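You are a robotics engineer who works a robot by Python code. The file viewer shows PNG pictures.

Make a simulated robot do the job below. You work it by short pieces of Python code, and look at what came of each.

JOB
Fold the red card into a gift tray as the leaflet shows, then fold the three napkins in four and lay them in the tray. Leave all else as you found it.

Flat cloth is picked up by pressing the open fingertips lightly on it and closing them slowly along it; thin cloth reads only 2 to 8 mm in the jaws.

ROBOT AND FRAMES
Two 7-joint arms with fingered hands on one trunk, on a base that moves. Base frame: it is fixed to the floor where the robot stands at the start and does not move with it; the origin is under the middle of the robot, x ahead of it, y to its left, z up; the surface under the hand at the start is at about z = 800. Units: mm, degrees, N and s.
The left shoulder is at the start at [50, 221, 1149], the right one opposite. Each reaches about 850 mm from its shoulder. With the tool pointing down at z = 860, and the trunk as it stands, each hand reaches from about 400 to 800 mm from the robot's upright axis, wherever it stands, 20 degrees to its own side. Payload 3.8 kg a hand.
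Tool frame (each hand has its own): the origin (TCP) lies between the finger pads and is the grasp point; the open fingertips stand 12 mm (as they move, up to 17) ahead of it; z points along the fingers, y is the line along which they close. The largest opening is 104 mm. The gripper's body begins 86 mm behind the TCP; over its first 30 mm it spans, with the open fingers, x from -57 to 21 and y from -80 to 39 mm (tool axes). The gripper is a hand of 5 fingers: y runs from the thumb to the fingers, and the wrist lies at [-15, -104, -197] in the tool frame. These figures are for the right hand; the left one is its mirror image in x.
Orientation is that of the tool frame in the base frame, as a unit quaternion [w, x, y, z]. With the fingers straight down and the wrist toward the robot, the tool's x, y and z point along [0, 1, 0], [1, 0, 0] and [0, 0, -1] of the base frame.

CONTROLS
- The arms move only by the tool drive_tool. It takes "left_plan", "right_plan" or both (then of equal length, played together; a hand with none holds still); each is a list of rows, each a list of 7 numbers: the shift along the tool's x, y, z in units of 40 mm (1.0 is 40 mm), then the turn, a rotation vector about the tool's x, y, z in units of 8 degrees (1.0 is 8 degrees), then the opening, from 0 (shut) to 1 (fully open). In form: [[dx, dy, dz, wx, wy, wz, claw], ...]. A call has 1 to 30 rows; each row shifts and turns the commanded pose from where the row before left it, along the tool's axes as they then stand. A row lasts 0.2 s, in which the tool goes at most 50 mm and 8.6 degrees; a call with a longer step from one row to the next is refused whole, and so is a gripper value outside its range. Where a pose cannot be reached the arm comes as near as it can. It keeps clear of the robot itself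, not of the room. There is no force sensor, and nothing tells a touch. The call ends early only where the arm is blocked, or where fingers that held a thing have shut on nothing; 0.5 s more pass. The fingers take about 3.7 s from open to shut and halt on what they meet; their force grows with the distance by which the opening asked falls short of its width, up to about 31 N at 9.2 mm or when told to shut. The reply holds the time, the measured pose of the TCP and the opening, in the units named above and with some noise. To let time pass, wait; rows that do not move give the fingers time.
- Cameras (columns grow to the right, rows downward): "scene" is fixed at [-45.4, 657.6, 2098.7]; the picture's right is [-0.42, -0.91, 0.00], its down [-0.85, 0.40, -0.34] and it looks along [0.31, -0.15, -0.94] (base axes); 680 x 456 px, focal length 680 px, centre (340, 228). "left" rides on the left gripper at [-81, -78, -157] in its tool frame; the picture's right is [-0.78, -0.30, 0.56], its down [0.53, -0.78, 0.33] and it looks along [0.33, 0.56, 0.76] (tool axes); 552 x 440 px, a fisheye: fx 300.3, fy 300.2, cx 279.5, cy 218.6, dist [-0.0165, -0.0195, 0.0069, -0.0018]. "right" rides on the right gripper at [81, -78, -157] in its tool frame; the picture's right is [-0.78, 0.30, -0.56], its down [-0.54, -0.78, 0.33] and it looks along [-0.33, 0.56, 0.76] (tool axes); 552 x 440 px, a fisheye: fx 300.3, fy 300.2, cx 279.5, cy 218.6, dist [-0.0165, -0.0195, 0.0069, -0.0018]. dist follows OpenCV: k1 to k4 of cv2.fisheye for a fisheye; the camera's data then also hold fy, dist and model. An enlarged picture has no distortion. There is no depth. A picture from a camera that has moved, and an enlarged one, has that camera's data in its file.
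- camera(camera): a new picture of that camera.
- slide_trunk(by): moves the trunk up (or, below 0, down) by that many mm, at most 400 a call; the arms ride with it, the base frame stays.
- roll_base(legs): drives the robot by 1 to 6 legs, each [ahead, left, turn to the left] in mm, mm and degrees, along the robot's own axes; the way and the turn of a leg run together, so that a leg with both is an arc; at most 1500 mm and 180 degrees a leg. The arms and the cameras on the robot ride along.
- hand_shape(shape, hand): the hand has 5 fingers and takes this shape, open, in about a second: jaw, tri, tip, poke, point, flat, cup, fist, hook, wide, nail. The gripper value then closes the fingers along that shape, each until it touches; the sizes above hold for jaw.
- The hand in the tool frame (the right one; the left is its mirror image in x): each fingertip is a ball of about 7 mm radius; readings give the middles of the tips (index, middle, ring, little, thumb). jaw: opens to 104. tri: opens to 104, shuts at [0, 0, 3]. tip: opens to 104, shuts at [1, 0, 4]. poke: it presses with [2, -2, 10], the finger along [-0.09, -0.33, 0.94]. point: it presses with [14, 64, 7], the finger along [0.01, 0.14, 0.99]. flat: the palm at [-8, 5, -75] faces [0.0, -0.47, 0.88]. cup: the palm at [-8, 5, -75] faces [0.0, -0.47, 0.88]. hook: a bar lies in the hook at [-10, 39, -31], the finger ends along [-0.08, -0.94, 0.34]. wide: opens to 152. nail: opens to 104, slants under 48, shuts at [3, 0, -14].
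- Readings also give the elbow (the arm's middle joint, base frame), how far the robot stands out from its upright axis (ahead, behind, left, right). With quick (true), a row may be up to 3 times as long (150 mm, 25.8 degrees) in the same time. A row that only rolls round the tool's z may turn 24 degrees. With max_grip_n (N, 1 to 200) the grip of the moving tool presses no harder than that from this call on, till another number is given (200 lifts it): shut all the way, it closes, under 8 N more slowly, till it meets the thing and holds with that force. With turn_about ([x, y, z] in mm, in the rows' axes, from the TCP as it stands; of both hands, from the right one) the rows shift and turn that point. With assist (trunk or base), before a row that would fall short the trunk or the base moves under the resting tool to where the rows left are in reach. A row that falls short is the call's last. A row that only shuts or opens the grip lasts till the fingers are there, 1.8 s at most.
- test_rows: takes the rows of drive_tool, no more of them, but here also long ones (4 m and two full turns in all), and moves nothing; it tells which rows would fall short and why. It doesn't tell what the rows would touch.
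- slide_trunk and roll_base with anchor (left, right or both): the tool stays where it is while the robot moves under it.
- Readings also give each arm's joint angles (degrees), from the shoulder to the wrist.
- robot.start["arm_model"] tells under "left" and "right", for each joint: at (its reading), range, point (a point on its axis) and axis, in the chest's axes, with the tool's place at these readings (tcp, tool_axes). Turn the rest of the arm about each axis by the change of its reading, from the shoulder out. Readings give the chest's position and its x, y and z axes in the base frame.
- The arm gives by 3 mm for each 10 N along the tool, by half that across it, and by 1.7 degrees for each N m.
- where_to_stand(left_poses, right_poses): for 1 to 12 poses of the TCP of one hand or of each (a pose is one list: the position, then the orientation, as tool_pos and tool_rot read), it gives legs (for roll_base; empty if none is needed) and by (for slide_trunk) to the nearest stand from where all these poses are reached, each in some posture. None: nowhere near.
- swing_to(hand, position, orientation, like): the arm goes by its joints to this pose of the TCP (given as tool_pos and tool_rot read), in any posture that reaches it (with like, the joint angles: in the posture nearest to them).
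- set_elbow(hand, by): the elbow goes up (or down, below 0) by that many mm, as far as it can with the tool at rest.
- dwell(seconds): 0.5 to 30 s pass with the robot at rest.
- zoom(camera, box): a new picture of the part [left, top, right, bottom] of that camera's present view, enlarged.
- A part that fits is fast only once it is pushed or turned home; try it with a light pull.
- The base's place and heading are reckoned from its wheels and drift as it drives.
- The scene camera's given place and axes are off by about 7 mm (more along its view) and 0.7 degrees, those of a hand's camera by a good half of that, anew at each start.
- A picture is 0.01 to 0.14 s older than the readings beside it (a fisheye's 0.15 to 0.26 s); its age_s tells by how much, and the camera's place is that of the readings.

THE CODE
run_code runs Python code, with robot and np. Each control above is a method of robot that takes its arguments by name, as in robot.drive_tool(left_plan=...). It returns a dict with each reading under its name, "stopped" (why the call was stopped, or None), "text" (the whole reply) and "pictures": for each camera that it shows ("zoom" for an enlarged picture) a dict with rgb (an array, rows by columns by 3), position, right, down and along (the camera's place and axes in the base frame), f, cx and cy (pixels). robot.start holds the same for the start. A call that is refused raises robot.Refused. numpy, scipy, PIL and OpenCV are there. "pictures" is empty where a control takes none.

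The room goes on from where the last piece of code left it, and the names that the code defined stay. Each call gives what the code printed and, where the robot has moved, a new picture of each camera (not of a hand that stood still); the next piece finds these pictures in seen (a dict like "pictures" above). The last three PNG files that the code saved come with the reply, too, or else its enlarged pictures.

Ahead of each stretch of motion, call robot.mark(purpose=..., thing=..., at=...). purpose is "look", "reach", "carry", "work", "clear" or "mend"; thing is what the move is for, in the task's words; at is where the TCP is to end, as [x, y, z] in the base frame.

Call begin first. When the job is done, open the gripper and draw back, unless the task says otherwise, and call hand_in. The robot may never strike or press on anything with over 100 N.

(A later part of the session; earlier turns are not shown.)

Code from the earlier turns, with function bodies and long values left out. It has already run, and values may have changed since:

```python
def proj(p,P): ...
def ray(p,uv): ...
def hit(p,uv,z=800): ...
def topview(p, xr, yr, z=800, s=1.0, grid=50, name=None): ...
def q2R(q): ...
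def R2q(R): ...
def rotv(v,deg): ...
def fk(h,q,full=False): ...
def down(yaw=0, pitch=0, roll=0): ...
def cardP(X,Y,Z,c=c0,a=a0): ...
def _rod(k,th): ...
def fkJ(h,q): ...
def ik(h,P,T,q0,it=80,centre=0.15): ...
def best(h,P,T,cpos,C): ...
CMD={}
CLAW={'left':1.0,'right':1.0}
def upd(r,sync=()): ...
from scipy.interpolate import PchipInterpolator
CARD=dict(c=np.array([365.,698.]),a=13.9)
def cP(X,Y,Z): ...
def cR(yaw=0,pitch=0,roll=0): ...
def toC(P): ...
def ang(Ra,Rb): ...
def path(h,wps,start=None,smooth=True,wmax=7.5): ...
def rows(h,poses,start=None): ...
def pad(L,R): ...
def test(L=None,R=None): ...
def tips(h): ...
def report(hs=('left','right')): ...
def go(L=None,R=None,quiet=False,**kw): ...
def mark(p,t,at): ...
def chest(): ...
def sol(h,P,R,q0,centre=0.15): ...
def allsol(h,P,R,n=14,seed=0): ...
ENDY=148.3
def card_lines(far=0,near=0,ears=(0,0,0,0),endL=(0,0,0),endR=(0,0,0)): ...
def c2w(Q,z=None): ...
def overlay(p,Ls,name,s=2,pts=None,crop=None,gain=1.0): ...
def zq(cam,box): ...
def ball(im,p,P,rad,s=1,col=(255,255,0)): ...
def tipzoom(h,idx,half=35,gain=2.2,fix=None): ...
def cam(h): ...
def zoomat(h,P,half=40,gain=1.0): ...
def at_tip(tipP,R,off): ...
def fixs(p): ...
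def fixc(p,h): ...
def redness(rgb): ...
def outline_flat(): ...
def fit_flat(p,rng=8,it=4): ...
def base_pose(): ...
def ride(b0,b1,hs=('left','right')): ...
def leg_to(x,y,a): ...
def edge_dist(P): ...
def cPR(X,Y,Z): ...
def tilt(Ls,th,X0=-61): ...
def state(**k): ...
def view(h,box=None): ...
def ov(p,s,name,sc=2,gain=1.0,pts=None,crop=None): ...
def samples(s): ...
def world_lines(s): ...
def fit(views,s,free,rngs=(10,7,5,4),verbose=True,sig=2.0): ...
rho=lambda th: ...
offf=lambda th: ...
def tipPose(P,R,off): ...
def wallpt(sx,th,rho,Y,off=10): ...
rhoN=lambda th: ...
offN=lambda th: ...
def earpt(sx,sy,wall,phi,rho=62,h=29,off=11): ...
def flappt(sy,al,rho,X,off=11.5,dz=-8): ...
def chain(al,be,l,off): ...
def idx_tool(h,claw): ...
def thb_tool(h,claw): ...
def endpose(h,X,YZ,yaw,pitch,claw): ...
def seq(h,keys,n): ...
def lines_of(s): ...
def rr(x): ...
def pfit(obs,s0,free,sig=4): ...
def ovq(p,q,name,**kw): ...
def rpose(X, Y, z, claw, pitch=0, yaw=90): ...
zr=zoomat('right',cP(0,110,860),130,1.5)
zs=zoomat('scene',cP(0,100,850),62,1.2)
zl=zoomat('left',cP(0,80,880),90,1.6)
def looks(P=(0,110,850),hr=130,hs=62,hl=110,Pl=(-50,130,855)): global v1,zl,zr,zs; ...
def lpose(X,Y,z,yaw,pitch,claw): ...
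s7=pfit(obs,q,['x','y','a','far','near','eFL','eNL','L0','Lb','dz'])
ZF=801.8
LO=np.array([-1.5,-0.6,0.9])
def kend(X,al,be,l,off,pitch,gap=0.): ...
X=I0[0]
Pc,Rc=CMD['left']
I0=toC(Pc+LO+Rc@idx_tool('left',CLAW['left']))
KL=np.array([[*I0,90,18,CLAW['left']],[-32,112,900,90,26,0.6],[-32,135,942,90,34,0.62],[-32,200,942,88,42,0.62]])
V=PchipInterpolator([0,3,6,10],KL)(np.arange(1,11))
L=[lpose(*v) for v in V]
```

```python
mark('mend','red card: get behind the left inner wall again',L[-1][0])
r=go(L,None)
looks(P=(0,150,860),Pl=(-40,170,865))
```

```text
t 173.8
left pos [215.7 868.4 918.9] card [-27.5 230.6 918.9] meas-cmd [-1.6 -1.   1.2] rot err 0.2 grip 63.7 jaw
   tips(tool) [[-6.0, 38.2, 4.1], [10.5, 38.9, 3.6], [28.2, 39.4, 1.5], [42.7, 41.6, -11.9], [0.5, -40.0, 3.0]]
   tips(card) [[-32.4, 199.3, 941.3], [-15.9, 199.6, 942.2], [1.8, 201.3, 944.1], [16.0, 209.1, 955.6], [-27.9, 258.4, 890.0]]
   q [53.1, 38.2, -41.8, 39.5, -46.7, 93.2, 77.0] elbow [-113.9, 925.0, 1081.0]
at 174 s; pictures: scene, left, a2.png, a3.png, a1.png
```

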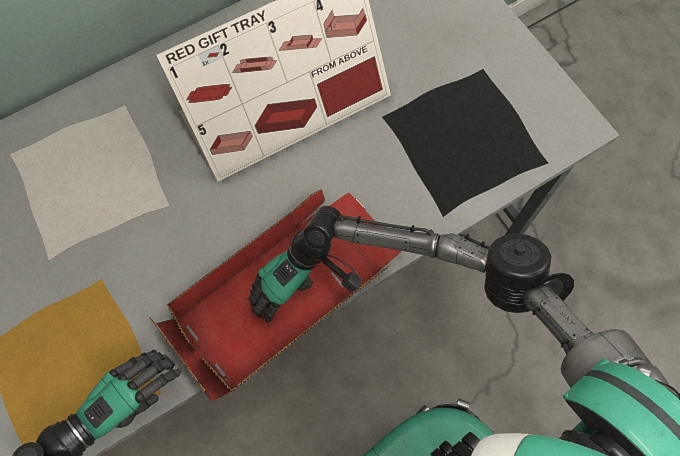

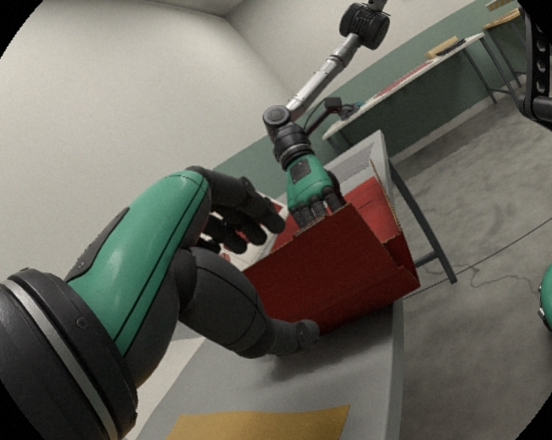

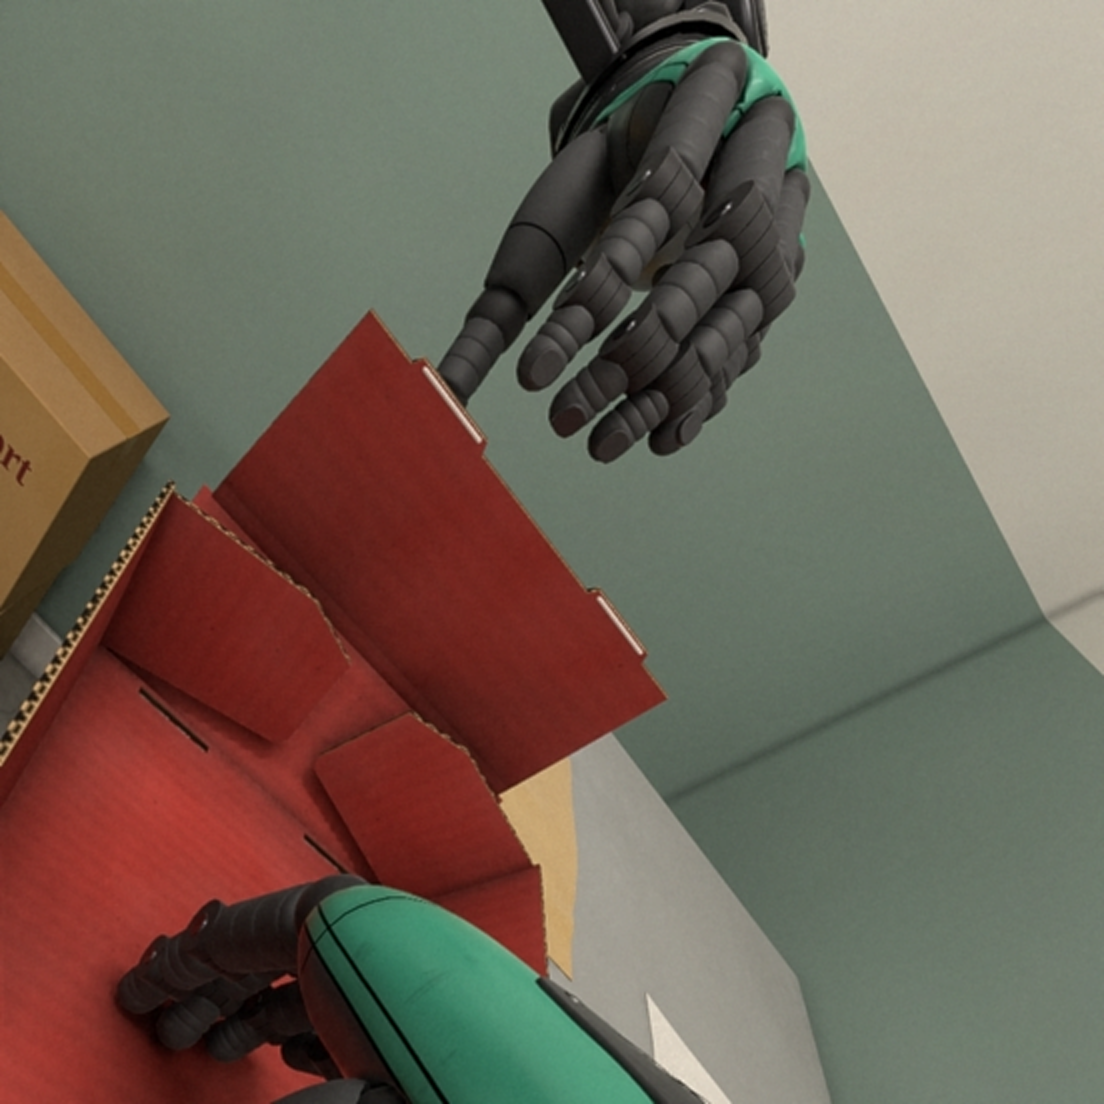

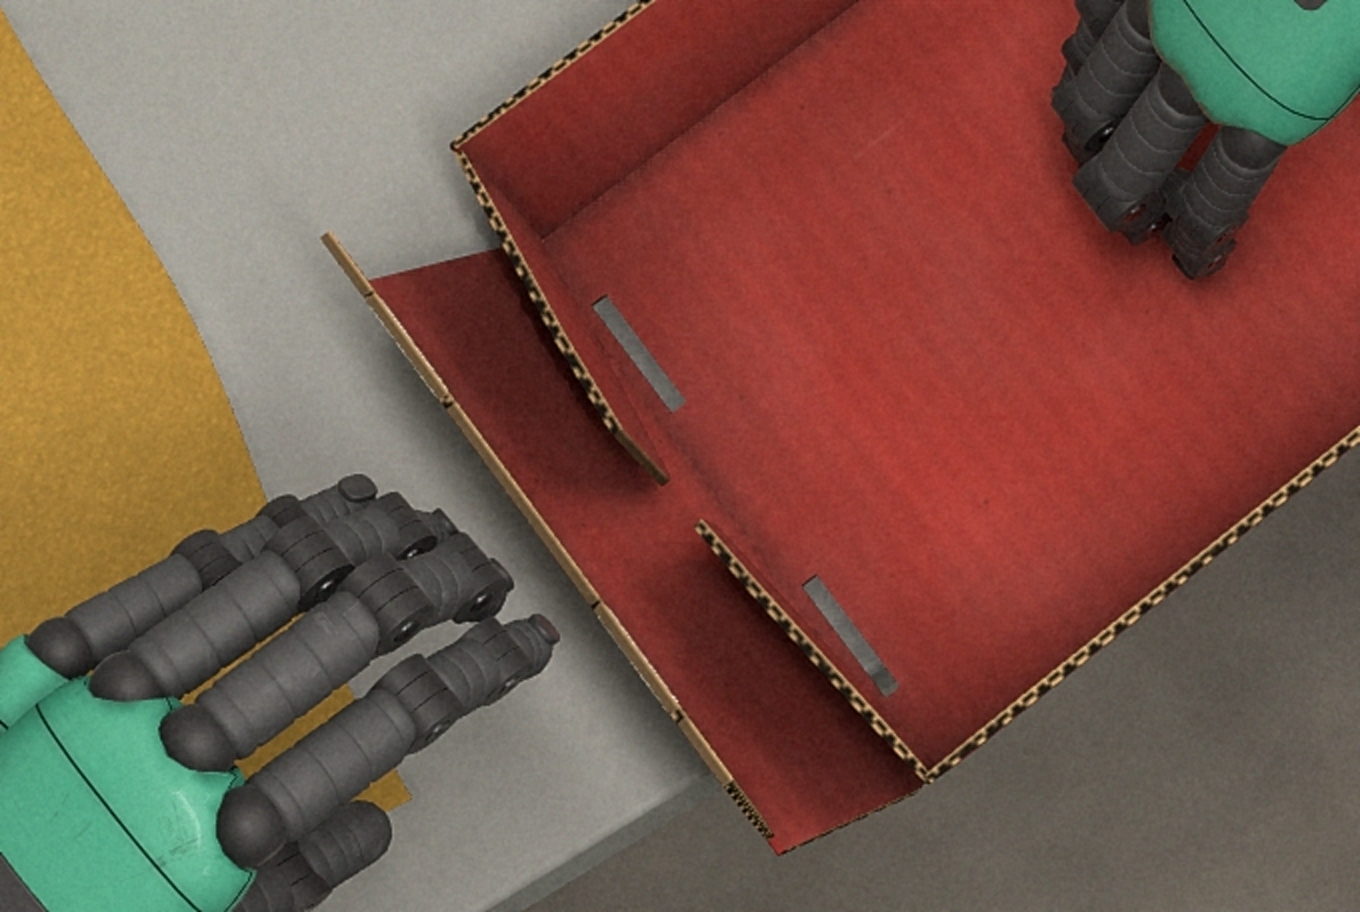

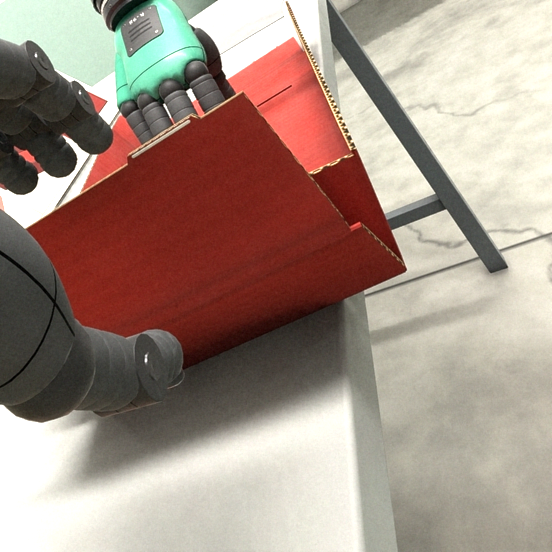

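```python
obs=[(zr,(8,1),(172,485),2),(zr,(11,2),(206,488),2),(zr,(12,10),(372,311),2),(zr,(12,1),(667,699),2),(zr,(5,1),(540,867),2),(zr,(9,2),(349,659),2),(zr,(6,2),(415,712),2),(zr,(6,3),(314,764),2),
 (zs,(5,1),(455,146),2),(zs,(12,1),(325,236),2),(zs,(12,10),(730,787),2),(zs,(11,2),(778,853),2),(zs,(8,1),(929,777),2),(zs,(1,0),(606,296),2),(zs,(1,3),(683,404),2),(zs,(3,3),(816,576),2),(zs,(3,0),(897,688),2),(zs,(6,2),(665,482),2),(zs,(9,2),(699,523),2),
 (zl,(12,10),(243,93),1),(zl,(8,1),(354,151),1),(zl,(11,2),(361,225),1),(zl,(11,3),(405,270),1)]
q=dict(s7); q.update(L0=55,Lb=35)
s8=pfit(obs,q,['x','y','a','far','near','eFL','eNL','L0','Lb','dz'])
W=world_lines(s8)
for k in (6,9,11,12): print(toC(W[k]).tolist())
ovq(zs,s8,'a3.png',pts=tips('left')); ovq(zr,s8,'a2.png',pts=tips('left'))
```

```text
{'x': 304.0, 'y': 658.2, 'a': 15.7, 'far': 79.0, 'near': 80.3, 'eFL': 82.6, 'eNL': 84.4, 'L0': 55.4, 'Lb': 41.6, 'dz': 1.7} [-1.6 -2.2 -0.1 -0.1 -2.4 -1. ]
[[0.4, -1.1], [1.1, -1.7], [1.1, 0.2], [-0.2, 0.0], [-0.1, 0.0], [-1.5, 2.4], [-4.1, 2.3], [0.1, -0.4], [-0.8, 0.8], [0.1, 0.6], [-0.1, -0.7], [-0.3, 0.2], [0.2, 1.3], [-0.4, -0.7], [1.3, -0.2], [0.1, -0.7], [1.6, -0.1], [-13.2, -11.5], [0.1, 2.5], [0.5, 0.2], [0.5, 0.1], [-0.3, 0.2], [-0.4, -0.6]]
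[[102.9, 150.9, 860.6], [44.5, 158.2, 866.9], [17.9, 161.3, 860.1], [10.5, 161.3, 822.0], [13.8, 160.8, 818.1], [91.7, 150.8, 803.0]]
[[-99.7, 150.2, 860.9], [-41.0, 156.2, 865.9], [-14.5, 158.7, 858.5], [-7.9, 158.7, 820.3], [-11.3, 158.3, 816.5], [-89.7, 150.2, 803.0]]
[[90.5, 153.1, 801.7], [90.4, 189.8, 854.8], [-88.6, 189.2, 854.8], [-88.5, 152.5, 801.7]]
[[86.9, 191.2, 860.6], [83.7, 183.9, 920.5], [63.9, 183.8, 920.5], [62.9, 183.4, 923.5], [31.9, 183.3, 923.5], [30.9, 183.7, 920.5], [-29.1, 183.5, 920.5], [-30.1, 183.1, 923.5], [-61.1, 183.0, 923.5], [-62.1, 183.4, 920.5], [-81.9, 183.3, 920.5], [-85.1, 190.6, 860.6], [86.9, 191.2, 860.6]]
at 174 s; pictures: a3.png, a2.png
```

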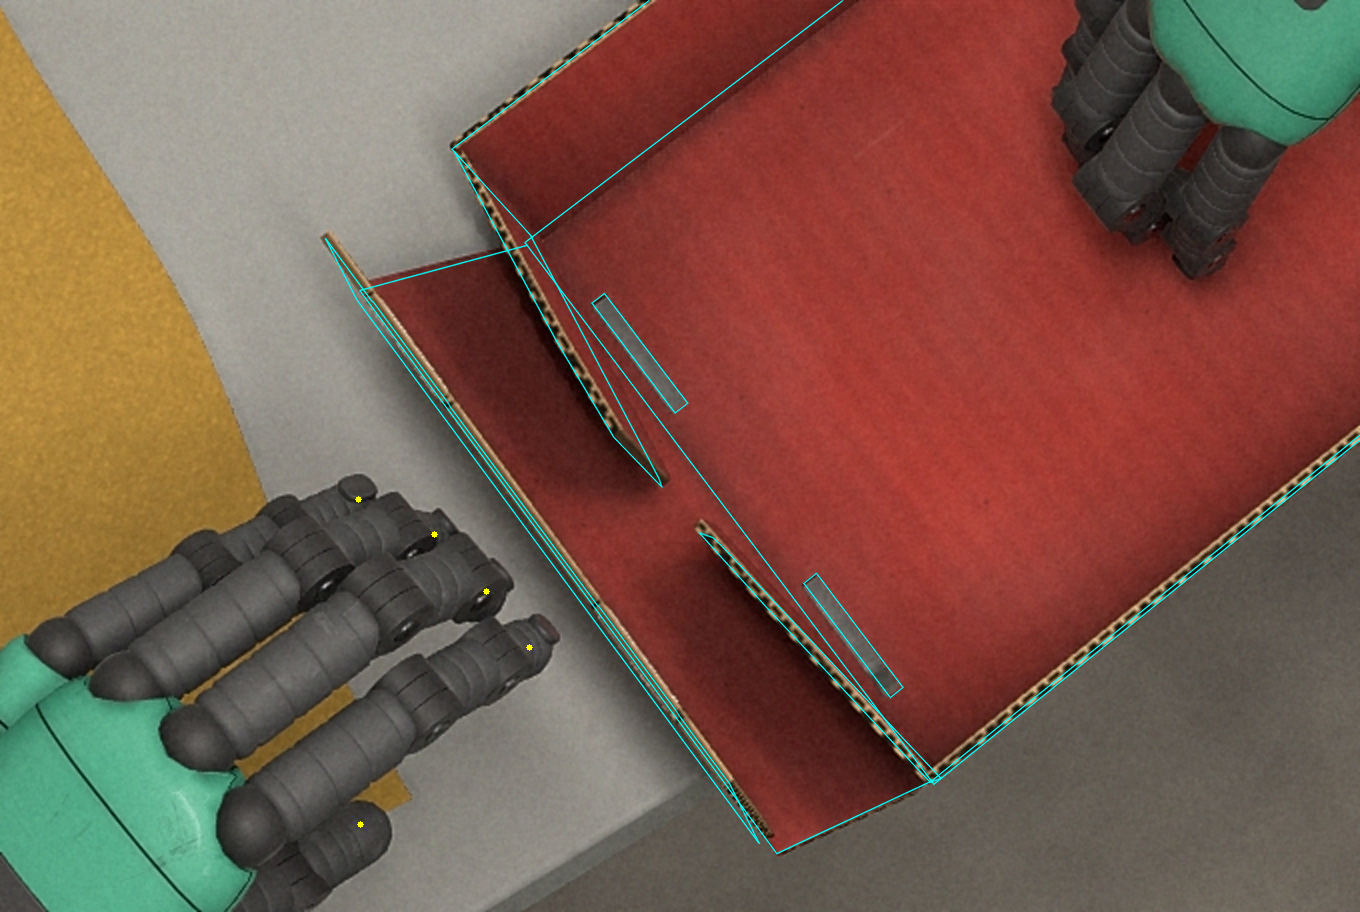

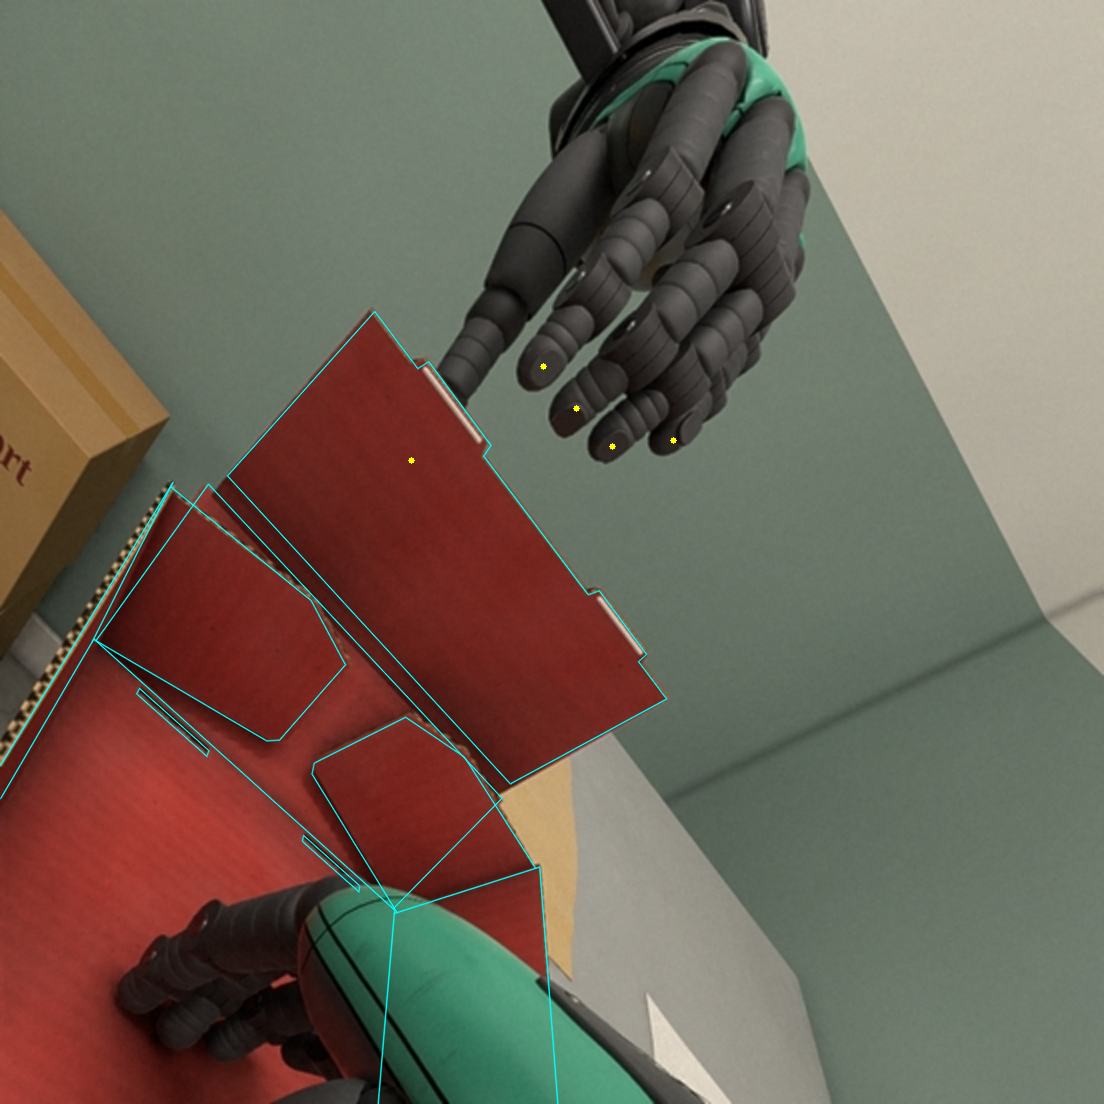

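```python
s=dict(s8); CARD['c']=np.array([304.0,657.5]); CARD['a']=15.7; ZF=803.0
Pc,Rc=CMD['left']; I0=toC(Pc+LO+Rc@idx_tool('left',CLAW['left'])); print(I0)
X=-30
KL=np.array([[*I0,88.2,42,0.62],[X,*chain(55.4,41.6,55,14),89,42,0.62],[X,*chain(66,50,53,8),90,42,0.62],[X,*chain(74,61,52,7.5),90,41,0.62],
    [X,*chain(78,74,50,7),90,39,0.6],[X,*chain(78,88,49,7),90,35,0.56]])
print(np.round(KL,1).tolist())
V=PchipInterpolator([0,3,6,9,12,15],KL)(np.arange(1,16)); L=[lpose(*v) for v in V]
for p in L[2::3]: print(toC(p[0]+LO+p[1]@idx_tool('left',p[2])),toC(p[0]+LO+p[1]@thb_tool('left',p[2])),round(p[2],2))
mark('work','red card: left inner wall over the ears',L[-1][0])
r=go(L,None)
looks(P=(0,130,860),Pl=(-45,140,865))
```

```text
[-32.6 196.3 942. ]
[[-32.6, 196.3, 942.0, 88.2, 42.0, 0.6], [-30.0, 193.7, 917.2, 89.0, 42.0, 0.6], [-30.0, 158.4, 918.1, 90.0, 42.0, 0.6], [-30.0, 133.0, 911.9, 90.0, 41.0, 0.6], [-30.0, 118.1, 900.1, 90.0, 39.0, 0.6], [-30.0, 112.4, 888.7, 90.0, 35.0, 0.6]]
[-30.  193.7 917.2] [-24.9 252.5 865.3] 0.62
[-30.  158.4 918.1] [-23.9 217.2 866.2] 0.62
[-30.  133.  911.9] [-23.9 192.7 861. ] 0.62
[-30.  118.1 900.1] [-23.9 177.9 852.7] 0.6
[-30.  112.4 888.7] [-23.9 172.  848. ] 0.56
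t 177.3
left pos [241.5 789.  871.9] card [-24.6 143.5 871.9] meas-cmd [-1.9 -0.5  1.7] rot err 0.3 grip 58.8 jaw
   tips(tool) [[-5.5, 36.1, 4.5], [10.5, 38.4, 4.5], [27.9, 36.8, -0.1], [42.3, 38.9, -12.6], [0.6, -36.8, 3.7]]
   tips(card) [[-30.3, 111.4, 889.0], [-14.3, 109.5, 890.4], [3.1, 113.4, 893.2], [17.5, 118.8, 904.7], [-23.8, 171.5, 847.7]]
   q [51.3, 32.8, -46.9, 46.3, -52.6, 81.6, 79.0] elbow [-102.0, 902.8, 1063.0]
at 177 s; pictures: scene, left, a2.png, a3.png, a1.png
```

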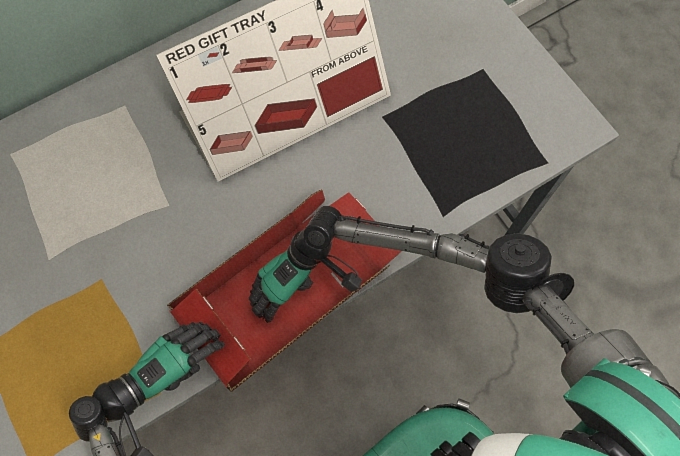

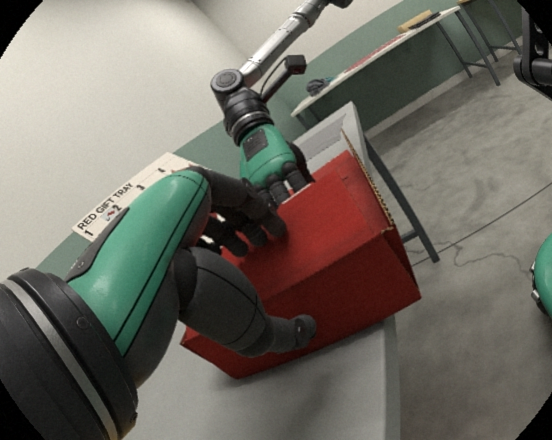

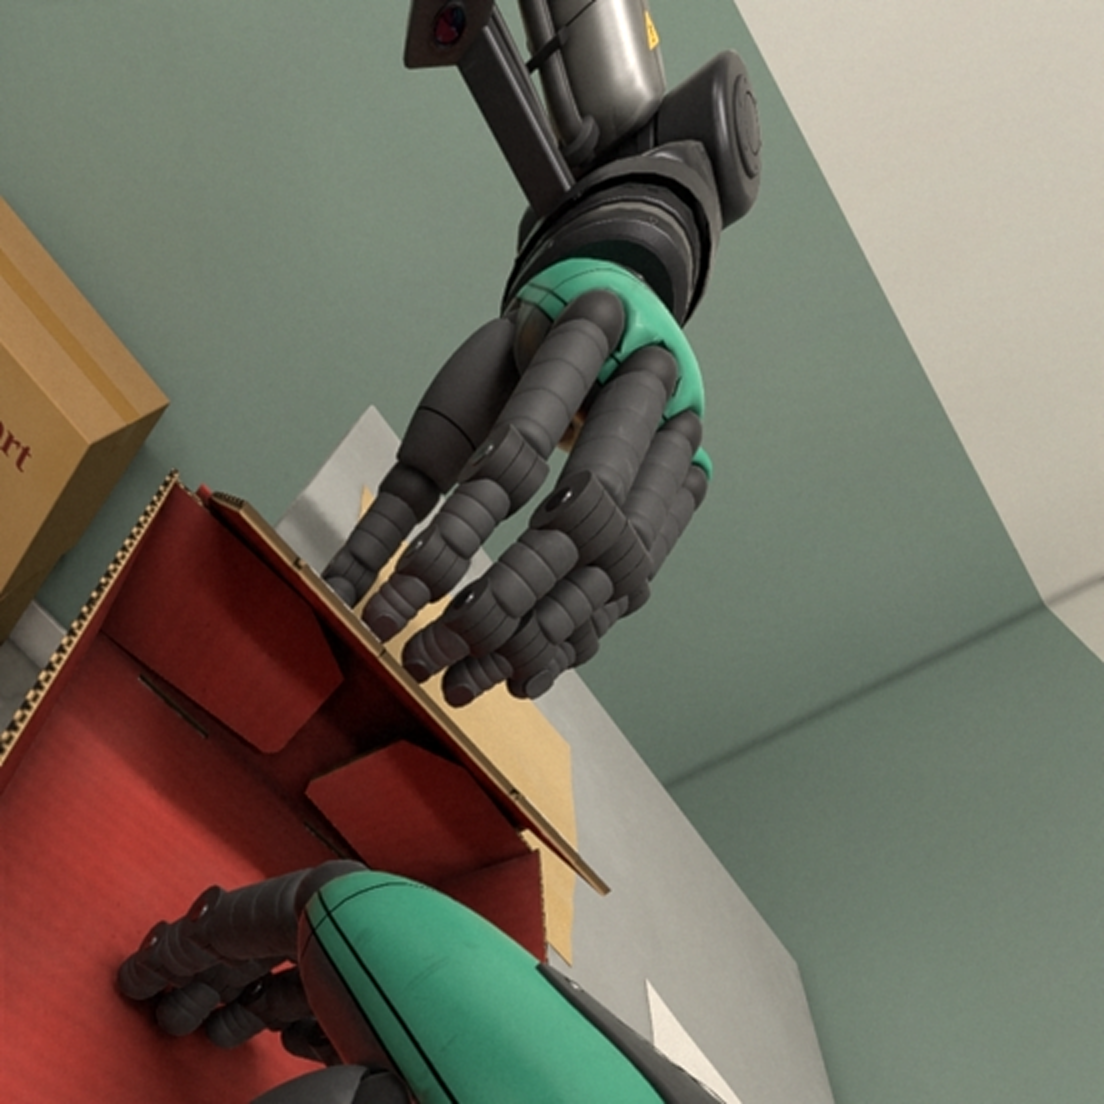

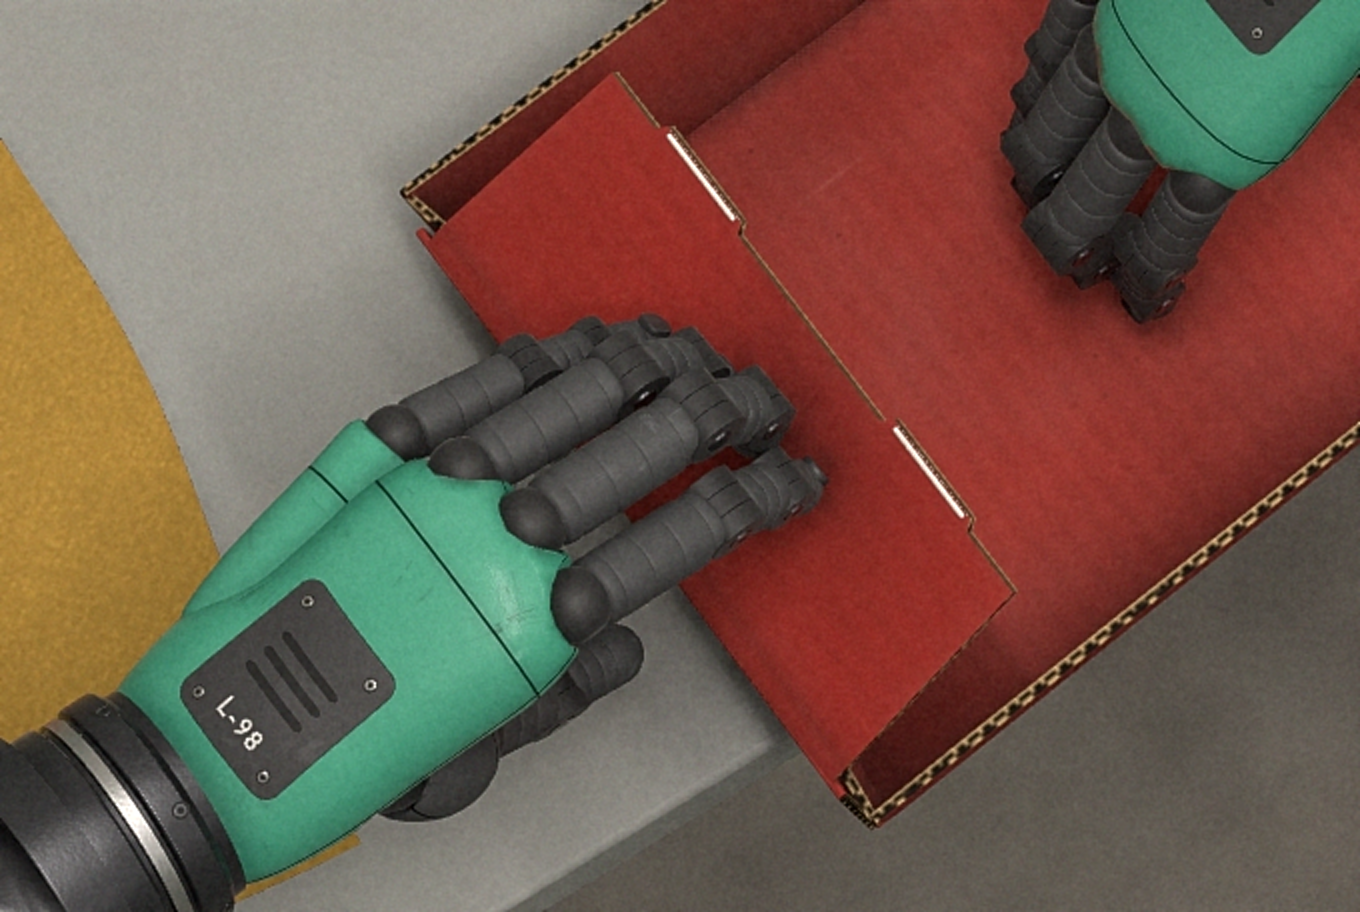

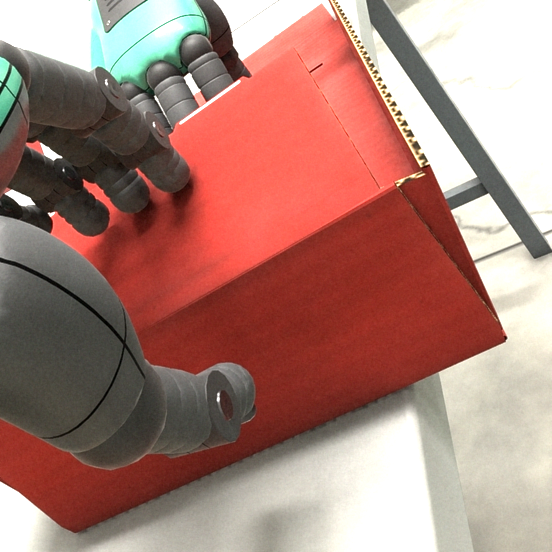

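```python
obs=[(zr,(8,1),(176,474),2),(zr,(11,2),(203,487),2),(zr,(12,10),(243,503),2),(zr,(12,1),(608,892),2),(zr,(5,1),(539,851),2),(zr,(9,2),(343,677),2),(zr,(6,2),(402,741),2),(zr,(6,3),(305,787),2),
 (zs,(5,1),(403,192),2),(zs,(11,1),(420,232),2),(zs,(12,1),(618,73),2),(zs,(12,10),(1015,591),2),(zs,(11,2),(840,796),2),(zs,(8,1),(876,822),2),
 (zl,(12,10),(297,47),1),(zl,(8,1),(425,167),1),(zl,(11,2),(397,183),1),(zl,(11,3),(506,340),1),(zl,(11,0),(78,532),1)]
q=dict(s8); q.update(L0=88,Lb=70)
s9=pfit(obs,q,['x','y','a','far','near','eFL','eNL','L0','Lb','dz'])
W=world_lines(s9)
for k in (6,9,11,12): print(toC(W[k]).tolist())
```

```text
{'x': 302.6, 'y': 654.5, 'a': 15.5, 'far': 78.7, 'near': 82.7, 'eFL': 99.6, 'eNL': 91.6, 'L0': 90.8, 'Lb': 68.0, 'dz': -0.4} [-1.6  1.   1.4 -0.   0.4  2.8]
[[0.3, -0.6], [1.0, -1.6], [1.4, 0.5], [-0.1, 0.5], [-0.8, 1.3], [-2.3, -0.2], [-0.4, 0.4], [0.1, -0.4], [0.1, -0.1], [1.1, -0.4], [-1.2, 0.9], [-0.4, 1.2], [1.3, -0.7], [-0.5, -0.5], [-0.3, 1.7], [1.3, 0.6], [-0.7, -1.0], [0.7, -2.5], [-0.8, 0.2]]
[[100.6, 143.1, 858.5], [42.5, 133.5, 864.9], [16.1, 129.5, 858.3], [8.5, 129.5, 820.2], [11.7, 130.1, 816.3], [89.1, 143.2, 800.9]]
[[-99.8, 143.8, 859.1], [-40.7, 142.0, 861.7], [-14.4, 141.2, 853.3], [-9.4, 141.2, 814.8], [-13.0, 141.3, 811.1], [-92.3, 143.8, 800.9]]
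[[87.9, 145.5, 799.6], [87.9, 144.6, 864.1], [-91.1, 145.2, 864.1], [-91.1, 146.1, 799.6]]
[[84.4, 141.2, 869.0], [81.0, 85.0, 890.8], [61.2, 85.0, 890.8], [60.2, 82.3, 891.9], [29.2, 82.4, 891.9], [28.2, 85.2, 890.8], [-31.8, 85.4, 890.8], [-32.8, 82.6, 891.9], [-63.8, 82.7, 891.9], [-64.8, 85.5, 890.8], [-84.6, 85.6, 890.8], [-87.6, 141.8, 869.0], [84.4, 141.2, 869.0]]
at 177 s; pictures: none, as the robot has not moved
```

```python
s=dict(s9); CARD['c']=np.array([302.6,654.5]); CARD['a']=15.5; ZF=801.3
Pc,Rc=CMD['left']; I0=toC(Pc+LO+Rc@idx_tool('left',CLAW['left'])); print(I0)
X=I0[0]
KL=np.array([[*I0,89.8,35,0.56],kend(X,88,84,35,6,31,6),kend(X,85,101,35,5,26,1),kend(X,85,120,35,4,19,0)])
print(np.round(KL,2).tolist())
V=PchipInterpolator([0,3,6,10],KL)(np.arange(1,11)); L=[lpose(*v) for v in V]
for p in L[::3]: print(toC(p[0]+LO+p[1]@idx_tool('left',p[2])),toC(p[0]+LO+p[1]@thb_tool('left',p[2])),round(p[2],2))
mark('work','red card: left inner wall over the ears',L[-1][0])
r=go(L,None)
looks(P=(0,130,850),Pl=(-45,140,855))
```

```text
[-28.2 114.8 888.7]
[[-28.2, 114.8, 888.7, 89.8, 35.0, 0.56], [-28.2, 112.55, 880.05, 90.0, 31.0, 0.45], [-28.2, 113.95, 869.92, 90.0, 26.0, 0.38], [-28.2, 115.19, 856.62, 90.0, 19.0, 0.33]]
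[-28.2 113.6 886. ] [-22.2 170.4 849. ] 0.52
[-28.2 112.8 876.8] [-22.1 163.6 849.1] 0.42
[-28.2 114.3 866.6] [-22.1 161.7 846.1] 0.36
[-28.2 115.2 856.6] [-22.1 160.7 841.8] 0.33
t 179.9
left pos [244.  782.2 855.3] card [-22.3 138.7 855.3] meas-cmd [-1.6 -0.1  4.1] rot err 0.4 grip 34.6 jaw
   tips(tool) [[-6.6, 23.1, 3.5], [10.9, 25.4, 3.3], [26.8, 20.9, -0.2], [42.1, 22.8, -12.3], [-0.7, -20.8, 2.4]]
   tips(card) [[-28.9, 115.7, 859.6], [-11.4, 113.7, 860.6], [4.5, 119.1, 862.5], [19.8, 121.4, 874.5], [-23.1, 157.6, 846.2]]
   q [53.1, 35.3, -52.4, 57.3, -65.5, 73.4, 90.6] elbow [-105.0, 911.9, 1072.0]
at 180 s; pictures: scene, left, a2.png, a3.png, a1.png
```

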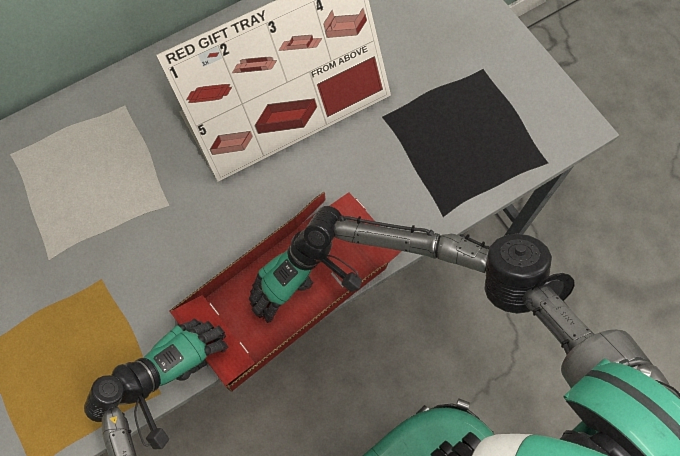

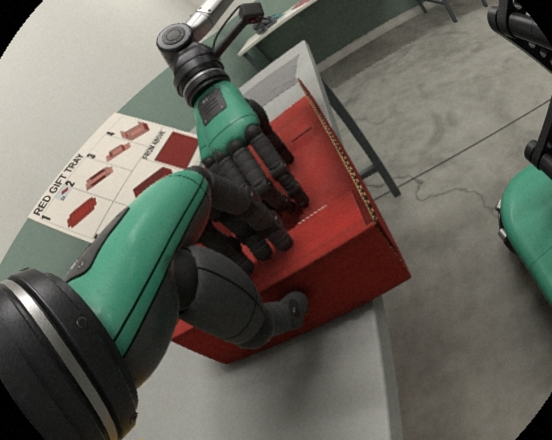

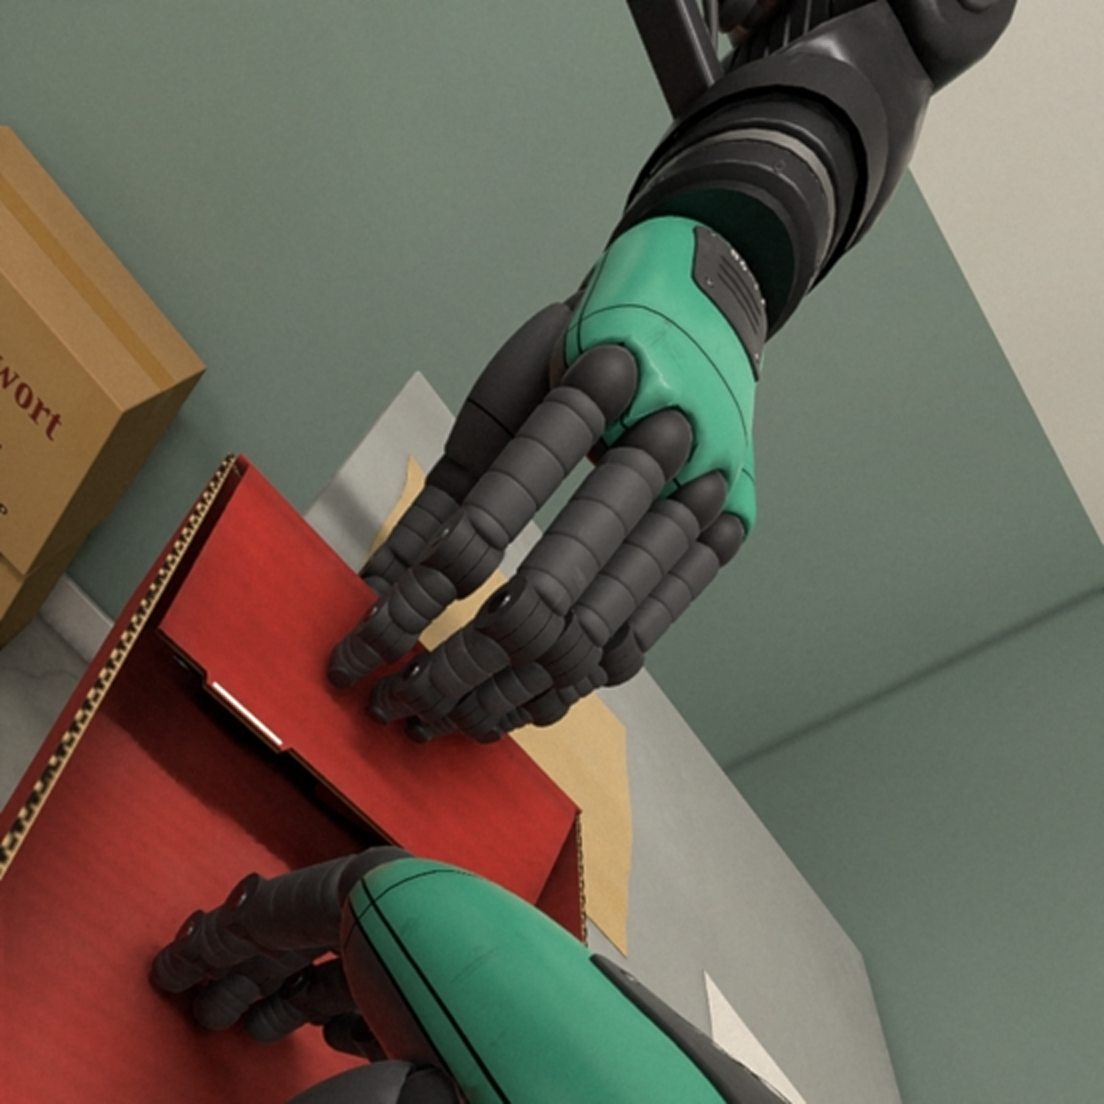

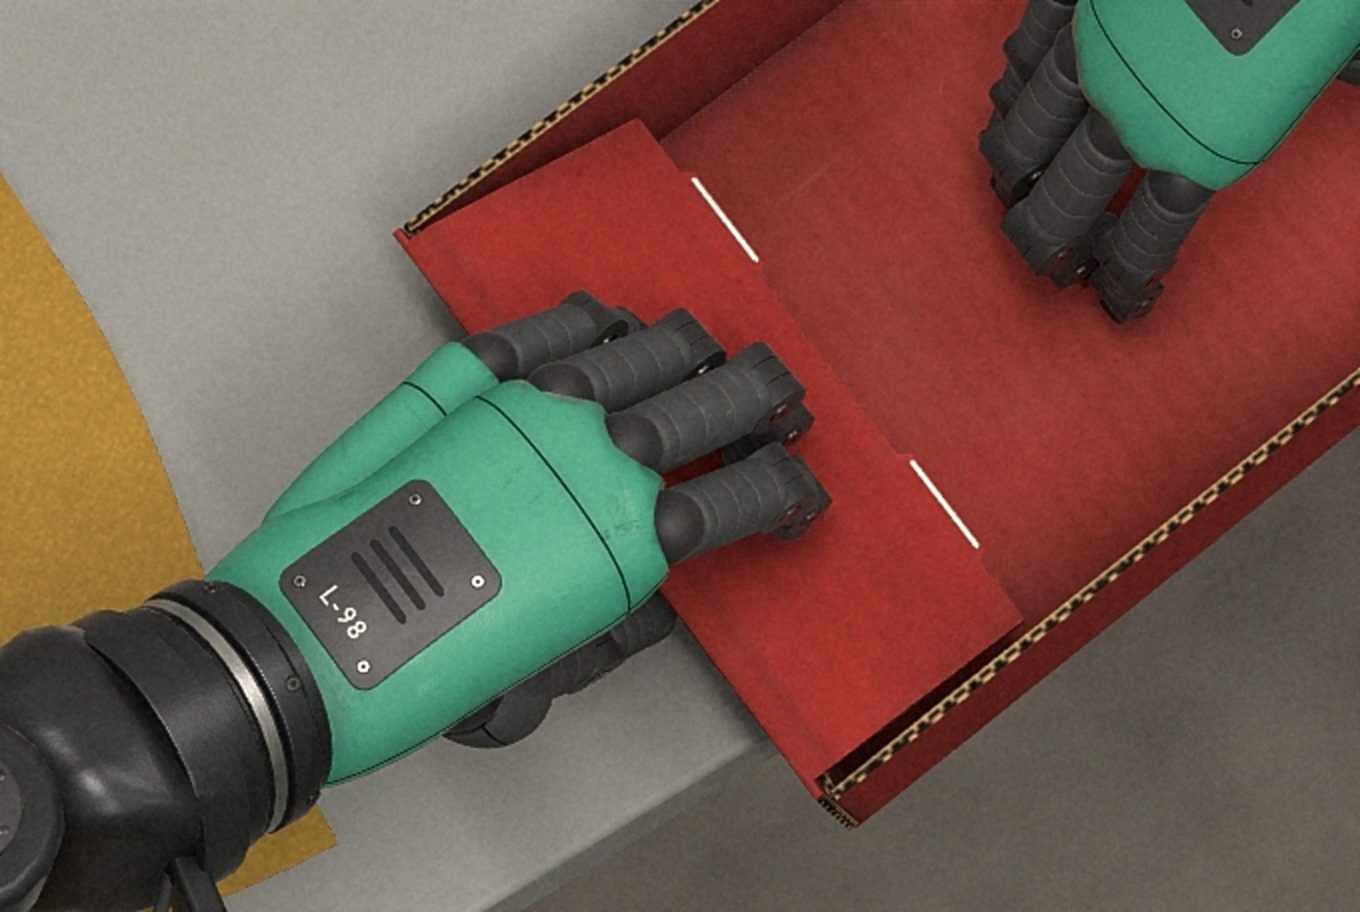

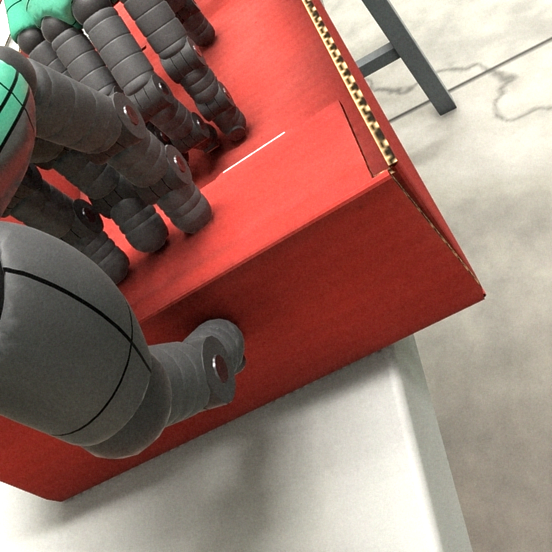

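```python
Pc,Rc=CMD['left']; I0=toC(Pc+LO+Rc@idx_tool('left',CLAW['left'])); print(I0)
KL=np.array([[*I0,90,19,CLAW['left']],kend(X,88,138,37,6,13,0),kend(X,89,157,39,6,7,0),kend(X,90,174,41,6,2,-1),kend(X,90,180,41,5,0,-2)])
KL[-1,5]=0.0; KL[-1,1]=ENDY-3.2-6.3
print(np.round(KL,2).tolist())
V=PchipInterpolator([0,4,8,12,15],KL)(np.arange(1,16)); L=[lpose(*v) for v in V]; L+=[L[-1]]*2
for p in L[::3]: print(toC(p[0]+LO+p[1]@idx_tool('left',p[2])),toC(p[0]+LO+p[1]@thb_tool('left',p[2])),round(p[2],2))
mark('work','red card: left inner wall down into its slots',L[-1][0])
r=go(L,None,max_grip_n=22); print(r['text'][:1500]); print([k for k in r])
looks(P=(0,135,830),Pl=(-45,148,840))
```

```text
[-28.2 115.2 856.6]
[[-28.2, 115.2, 856.6, 90.0, 19.0, 0.33], [-28.2, 114.55, 844.35, 90.0, 13.0, 0.3], [-28.2, 121.74, 832.51, 90.0, 7.0, 0.21], [-28.2, 131.56, 824.49, 90.0, 2.0, 0.1], [-28.2, 138.8, 823.3, 90.0, 0.0, 0.0]]
[-28.2 114.8 853.5] [-22.1 160.4 840. ] 0.32
[-28.2 114.5 844.4] [-22.1 158.2 835.1] 0.3
[-28.2 119.4 835.1] [-22.1 157.5 830.3] 0.24
[-28.2 126.5 827.6] [-22.1 156.8 826.2] 0.16
[-28.2 134.  823.9] [-22.1 155.  824.3] 0.07
[-28.2 138.8 823.3] [-22.1 152.7 824.1] -0.0
t 183.8
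left pos [243.9 786.2 832.4] card [-21.4 142.6 832.4] meas-cmd [ 0.2 -2.7  6.8] rot err 0.6 grip 22.0 jaw
   tips(tool) [[-6.0, 16.6, 4.0], [10.5, 17.5, 3.6], [28.1, 17.6, -1.3], [43.5, 15.8, -12.2], [-1.4, -14.0, 2.1]]
   tips(card) [[-27.4, 126.0, 828.4], [-10.9, 125.0, 829.0], [6.6, 124.8, 834.0], [21.9, 126.6, 845.0], [-22.7, 156.6, 830.2]]
   q [58.7, 35.3, -62.6, 63.3, -81.1, 69.3, 103.9] elbow [-92.0, 913.1, 1088.0]
time_s: 183.8
left_tool_pos: [243.9, 786.2, 832.4]
left_tool_rot: [0.002, 0.991, 0.132, 0.004]
left_grip_width: 22.0
left_shape: jaw
left_fingertips: [[-6.0, 16.6, 4.0], [10.5, 17.5, 3.6], [28.1, 17.6, -1.3], [43.5, 15.8, -12.2], [-1.4, -14.0, 2.1]]
left_joint angles: [58.7, 35.3, -62.6, 63.3, -81.1, 69.3, 103.9]
left_elbow: [-92.0, 913.1, 1088.0]
right_tool_pos: [291.0, 621.2, 817.3]
right_tool_rot: [0.004, -0.131, 0.991, 0.006]
right_grip_width: 86.4
right_shape: jaw
right_fingertips: [[5.7, 51.0, 3.4], [-10.1, 47.8, 3.3], [-28.3, 52.6, 0.6], [-43.2, 52.5, -16.0], [-0.9, -49.2, 4.4]]
right_joint angles: [65.4, 18.4, -76.4, 55.6, 100.3, -58.6, -67.2]
right_elbow: [114.2, 290.1, 1092.1]
left joints allow a turn about the tool's z of: [40.0, -40.0]
trunk travel left (down, up): [-297.0, 160.0]
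robot x, y, heading: [-237.0, 490.2, 14.6]
stands out: [600.0, 350.0, 440.0, 360.0]
chest position: [-246.2, 490.2, 1225.3]
chest axes: [[0.9644, 0.2557, -0.0666], [-0.2563, 0.9666, 0.0005], [0.0645, 0.0166, 0.9978]]
['stopped', 'text', 'time_s', 'left_tool_pos', 'left_tool_rot', 'left_grip_width', 'left_shape', 'left_fingertips', 'left_joint angles', 'left_elbow', 'right_tool_pos', 'right_tool_rot', 'right_grip_width', 'right_shape', 'right_fingertips', 'right_joint angles', 'right_elbow', "left joints allow a turn about the tool's z of", 'trunk travel left (down, up)', 'robot x, y, heading', 'stands out', 'chest position', 'chest axes', 'pictures']
at 184 s; pictures: scene, left, a2.png, a3.png, a1.png
```

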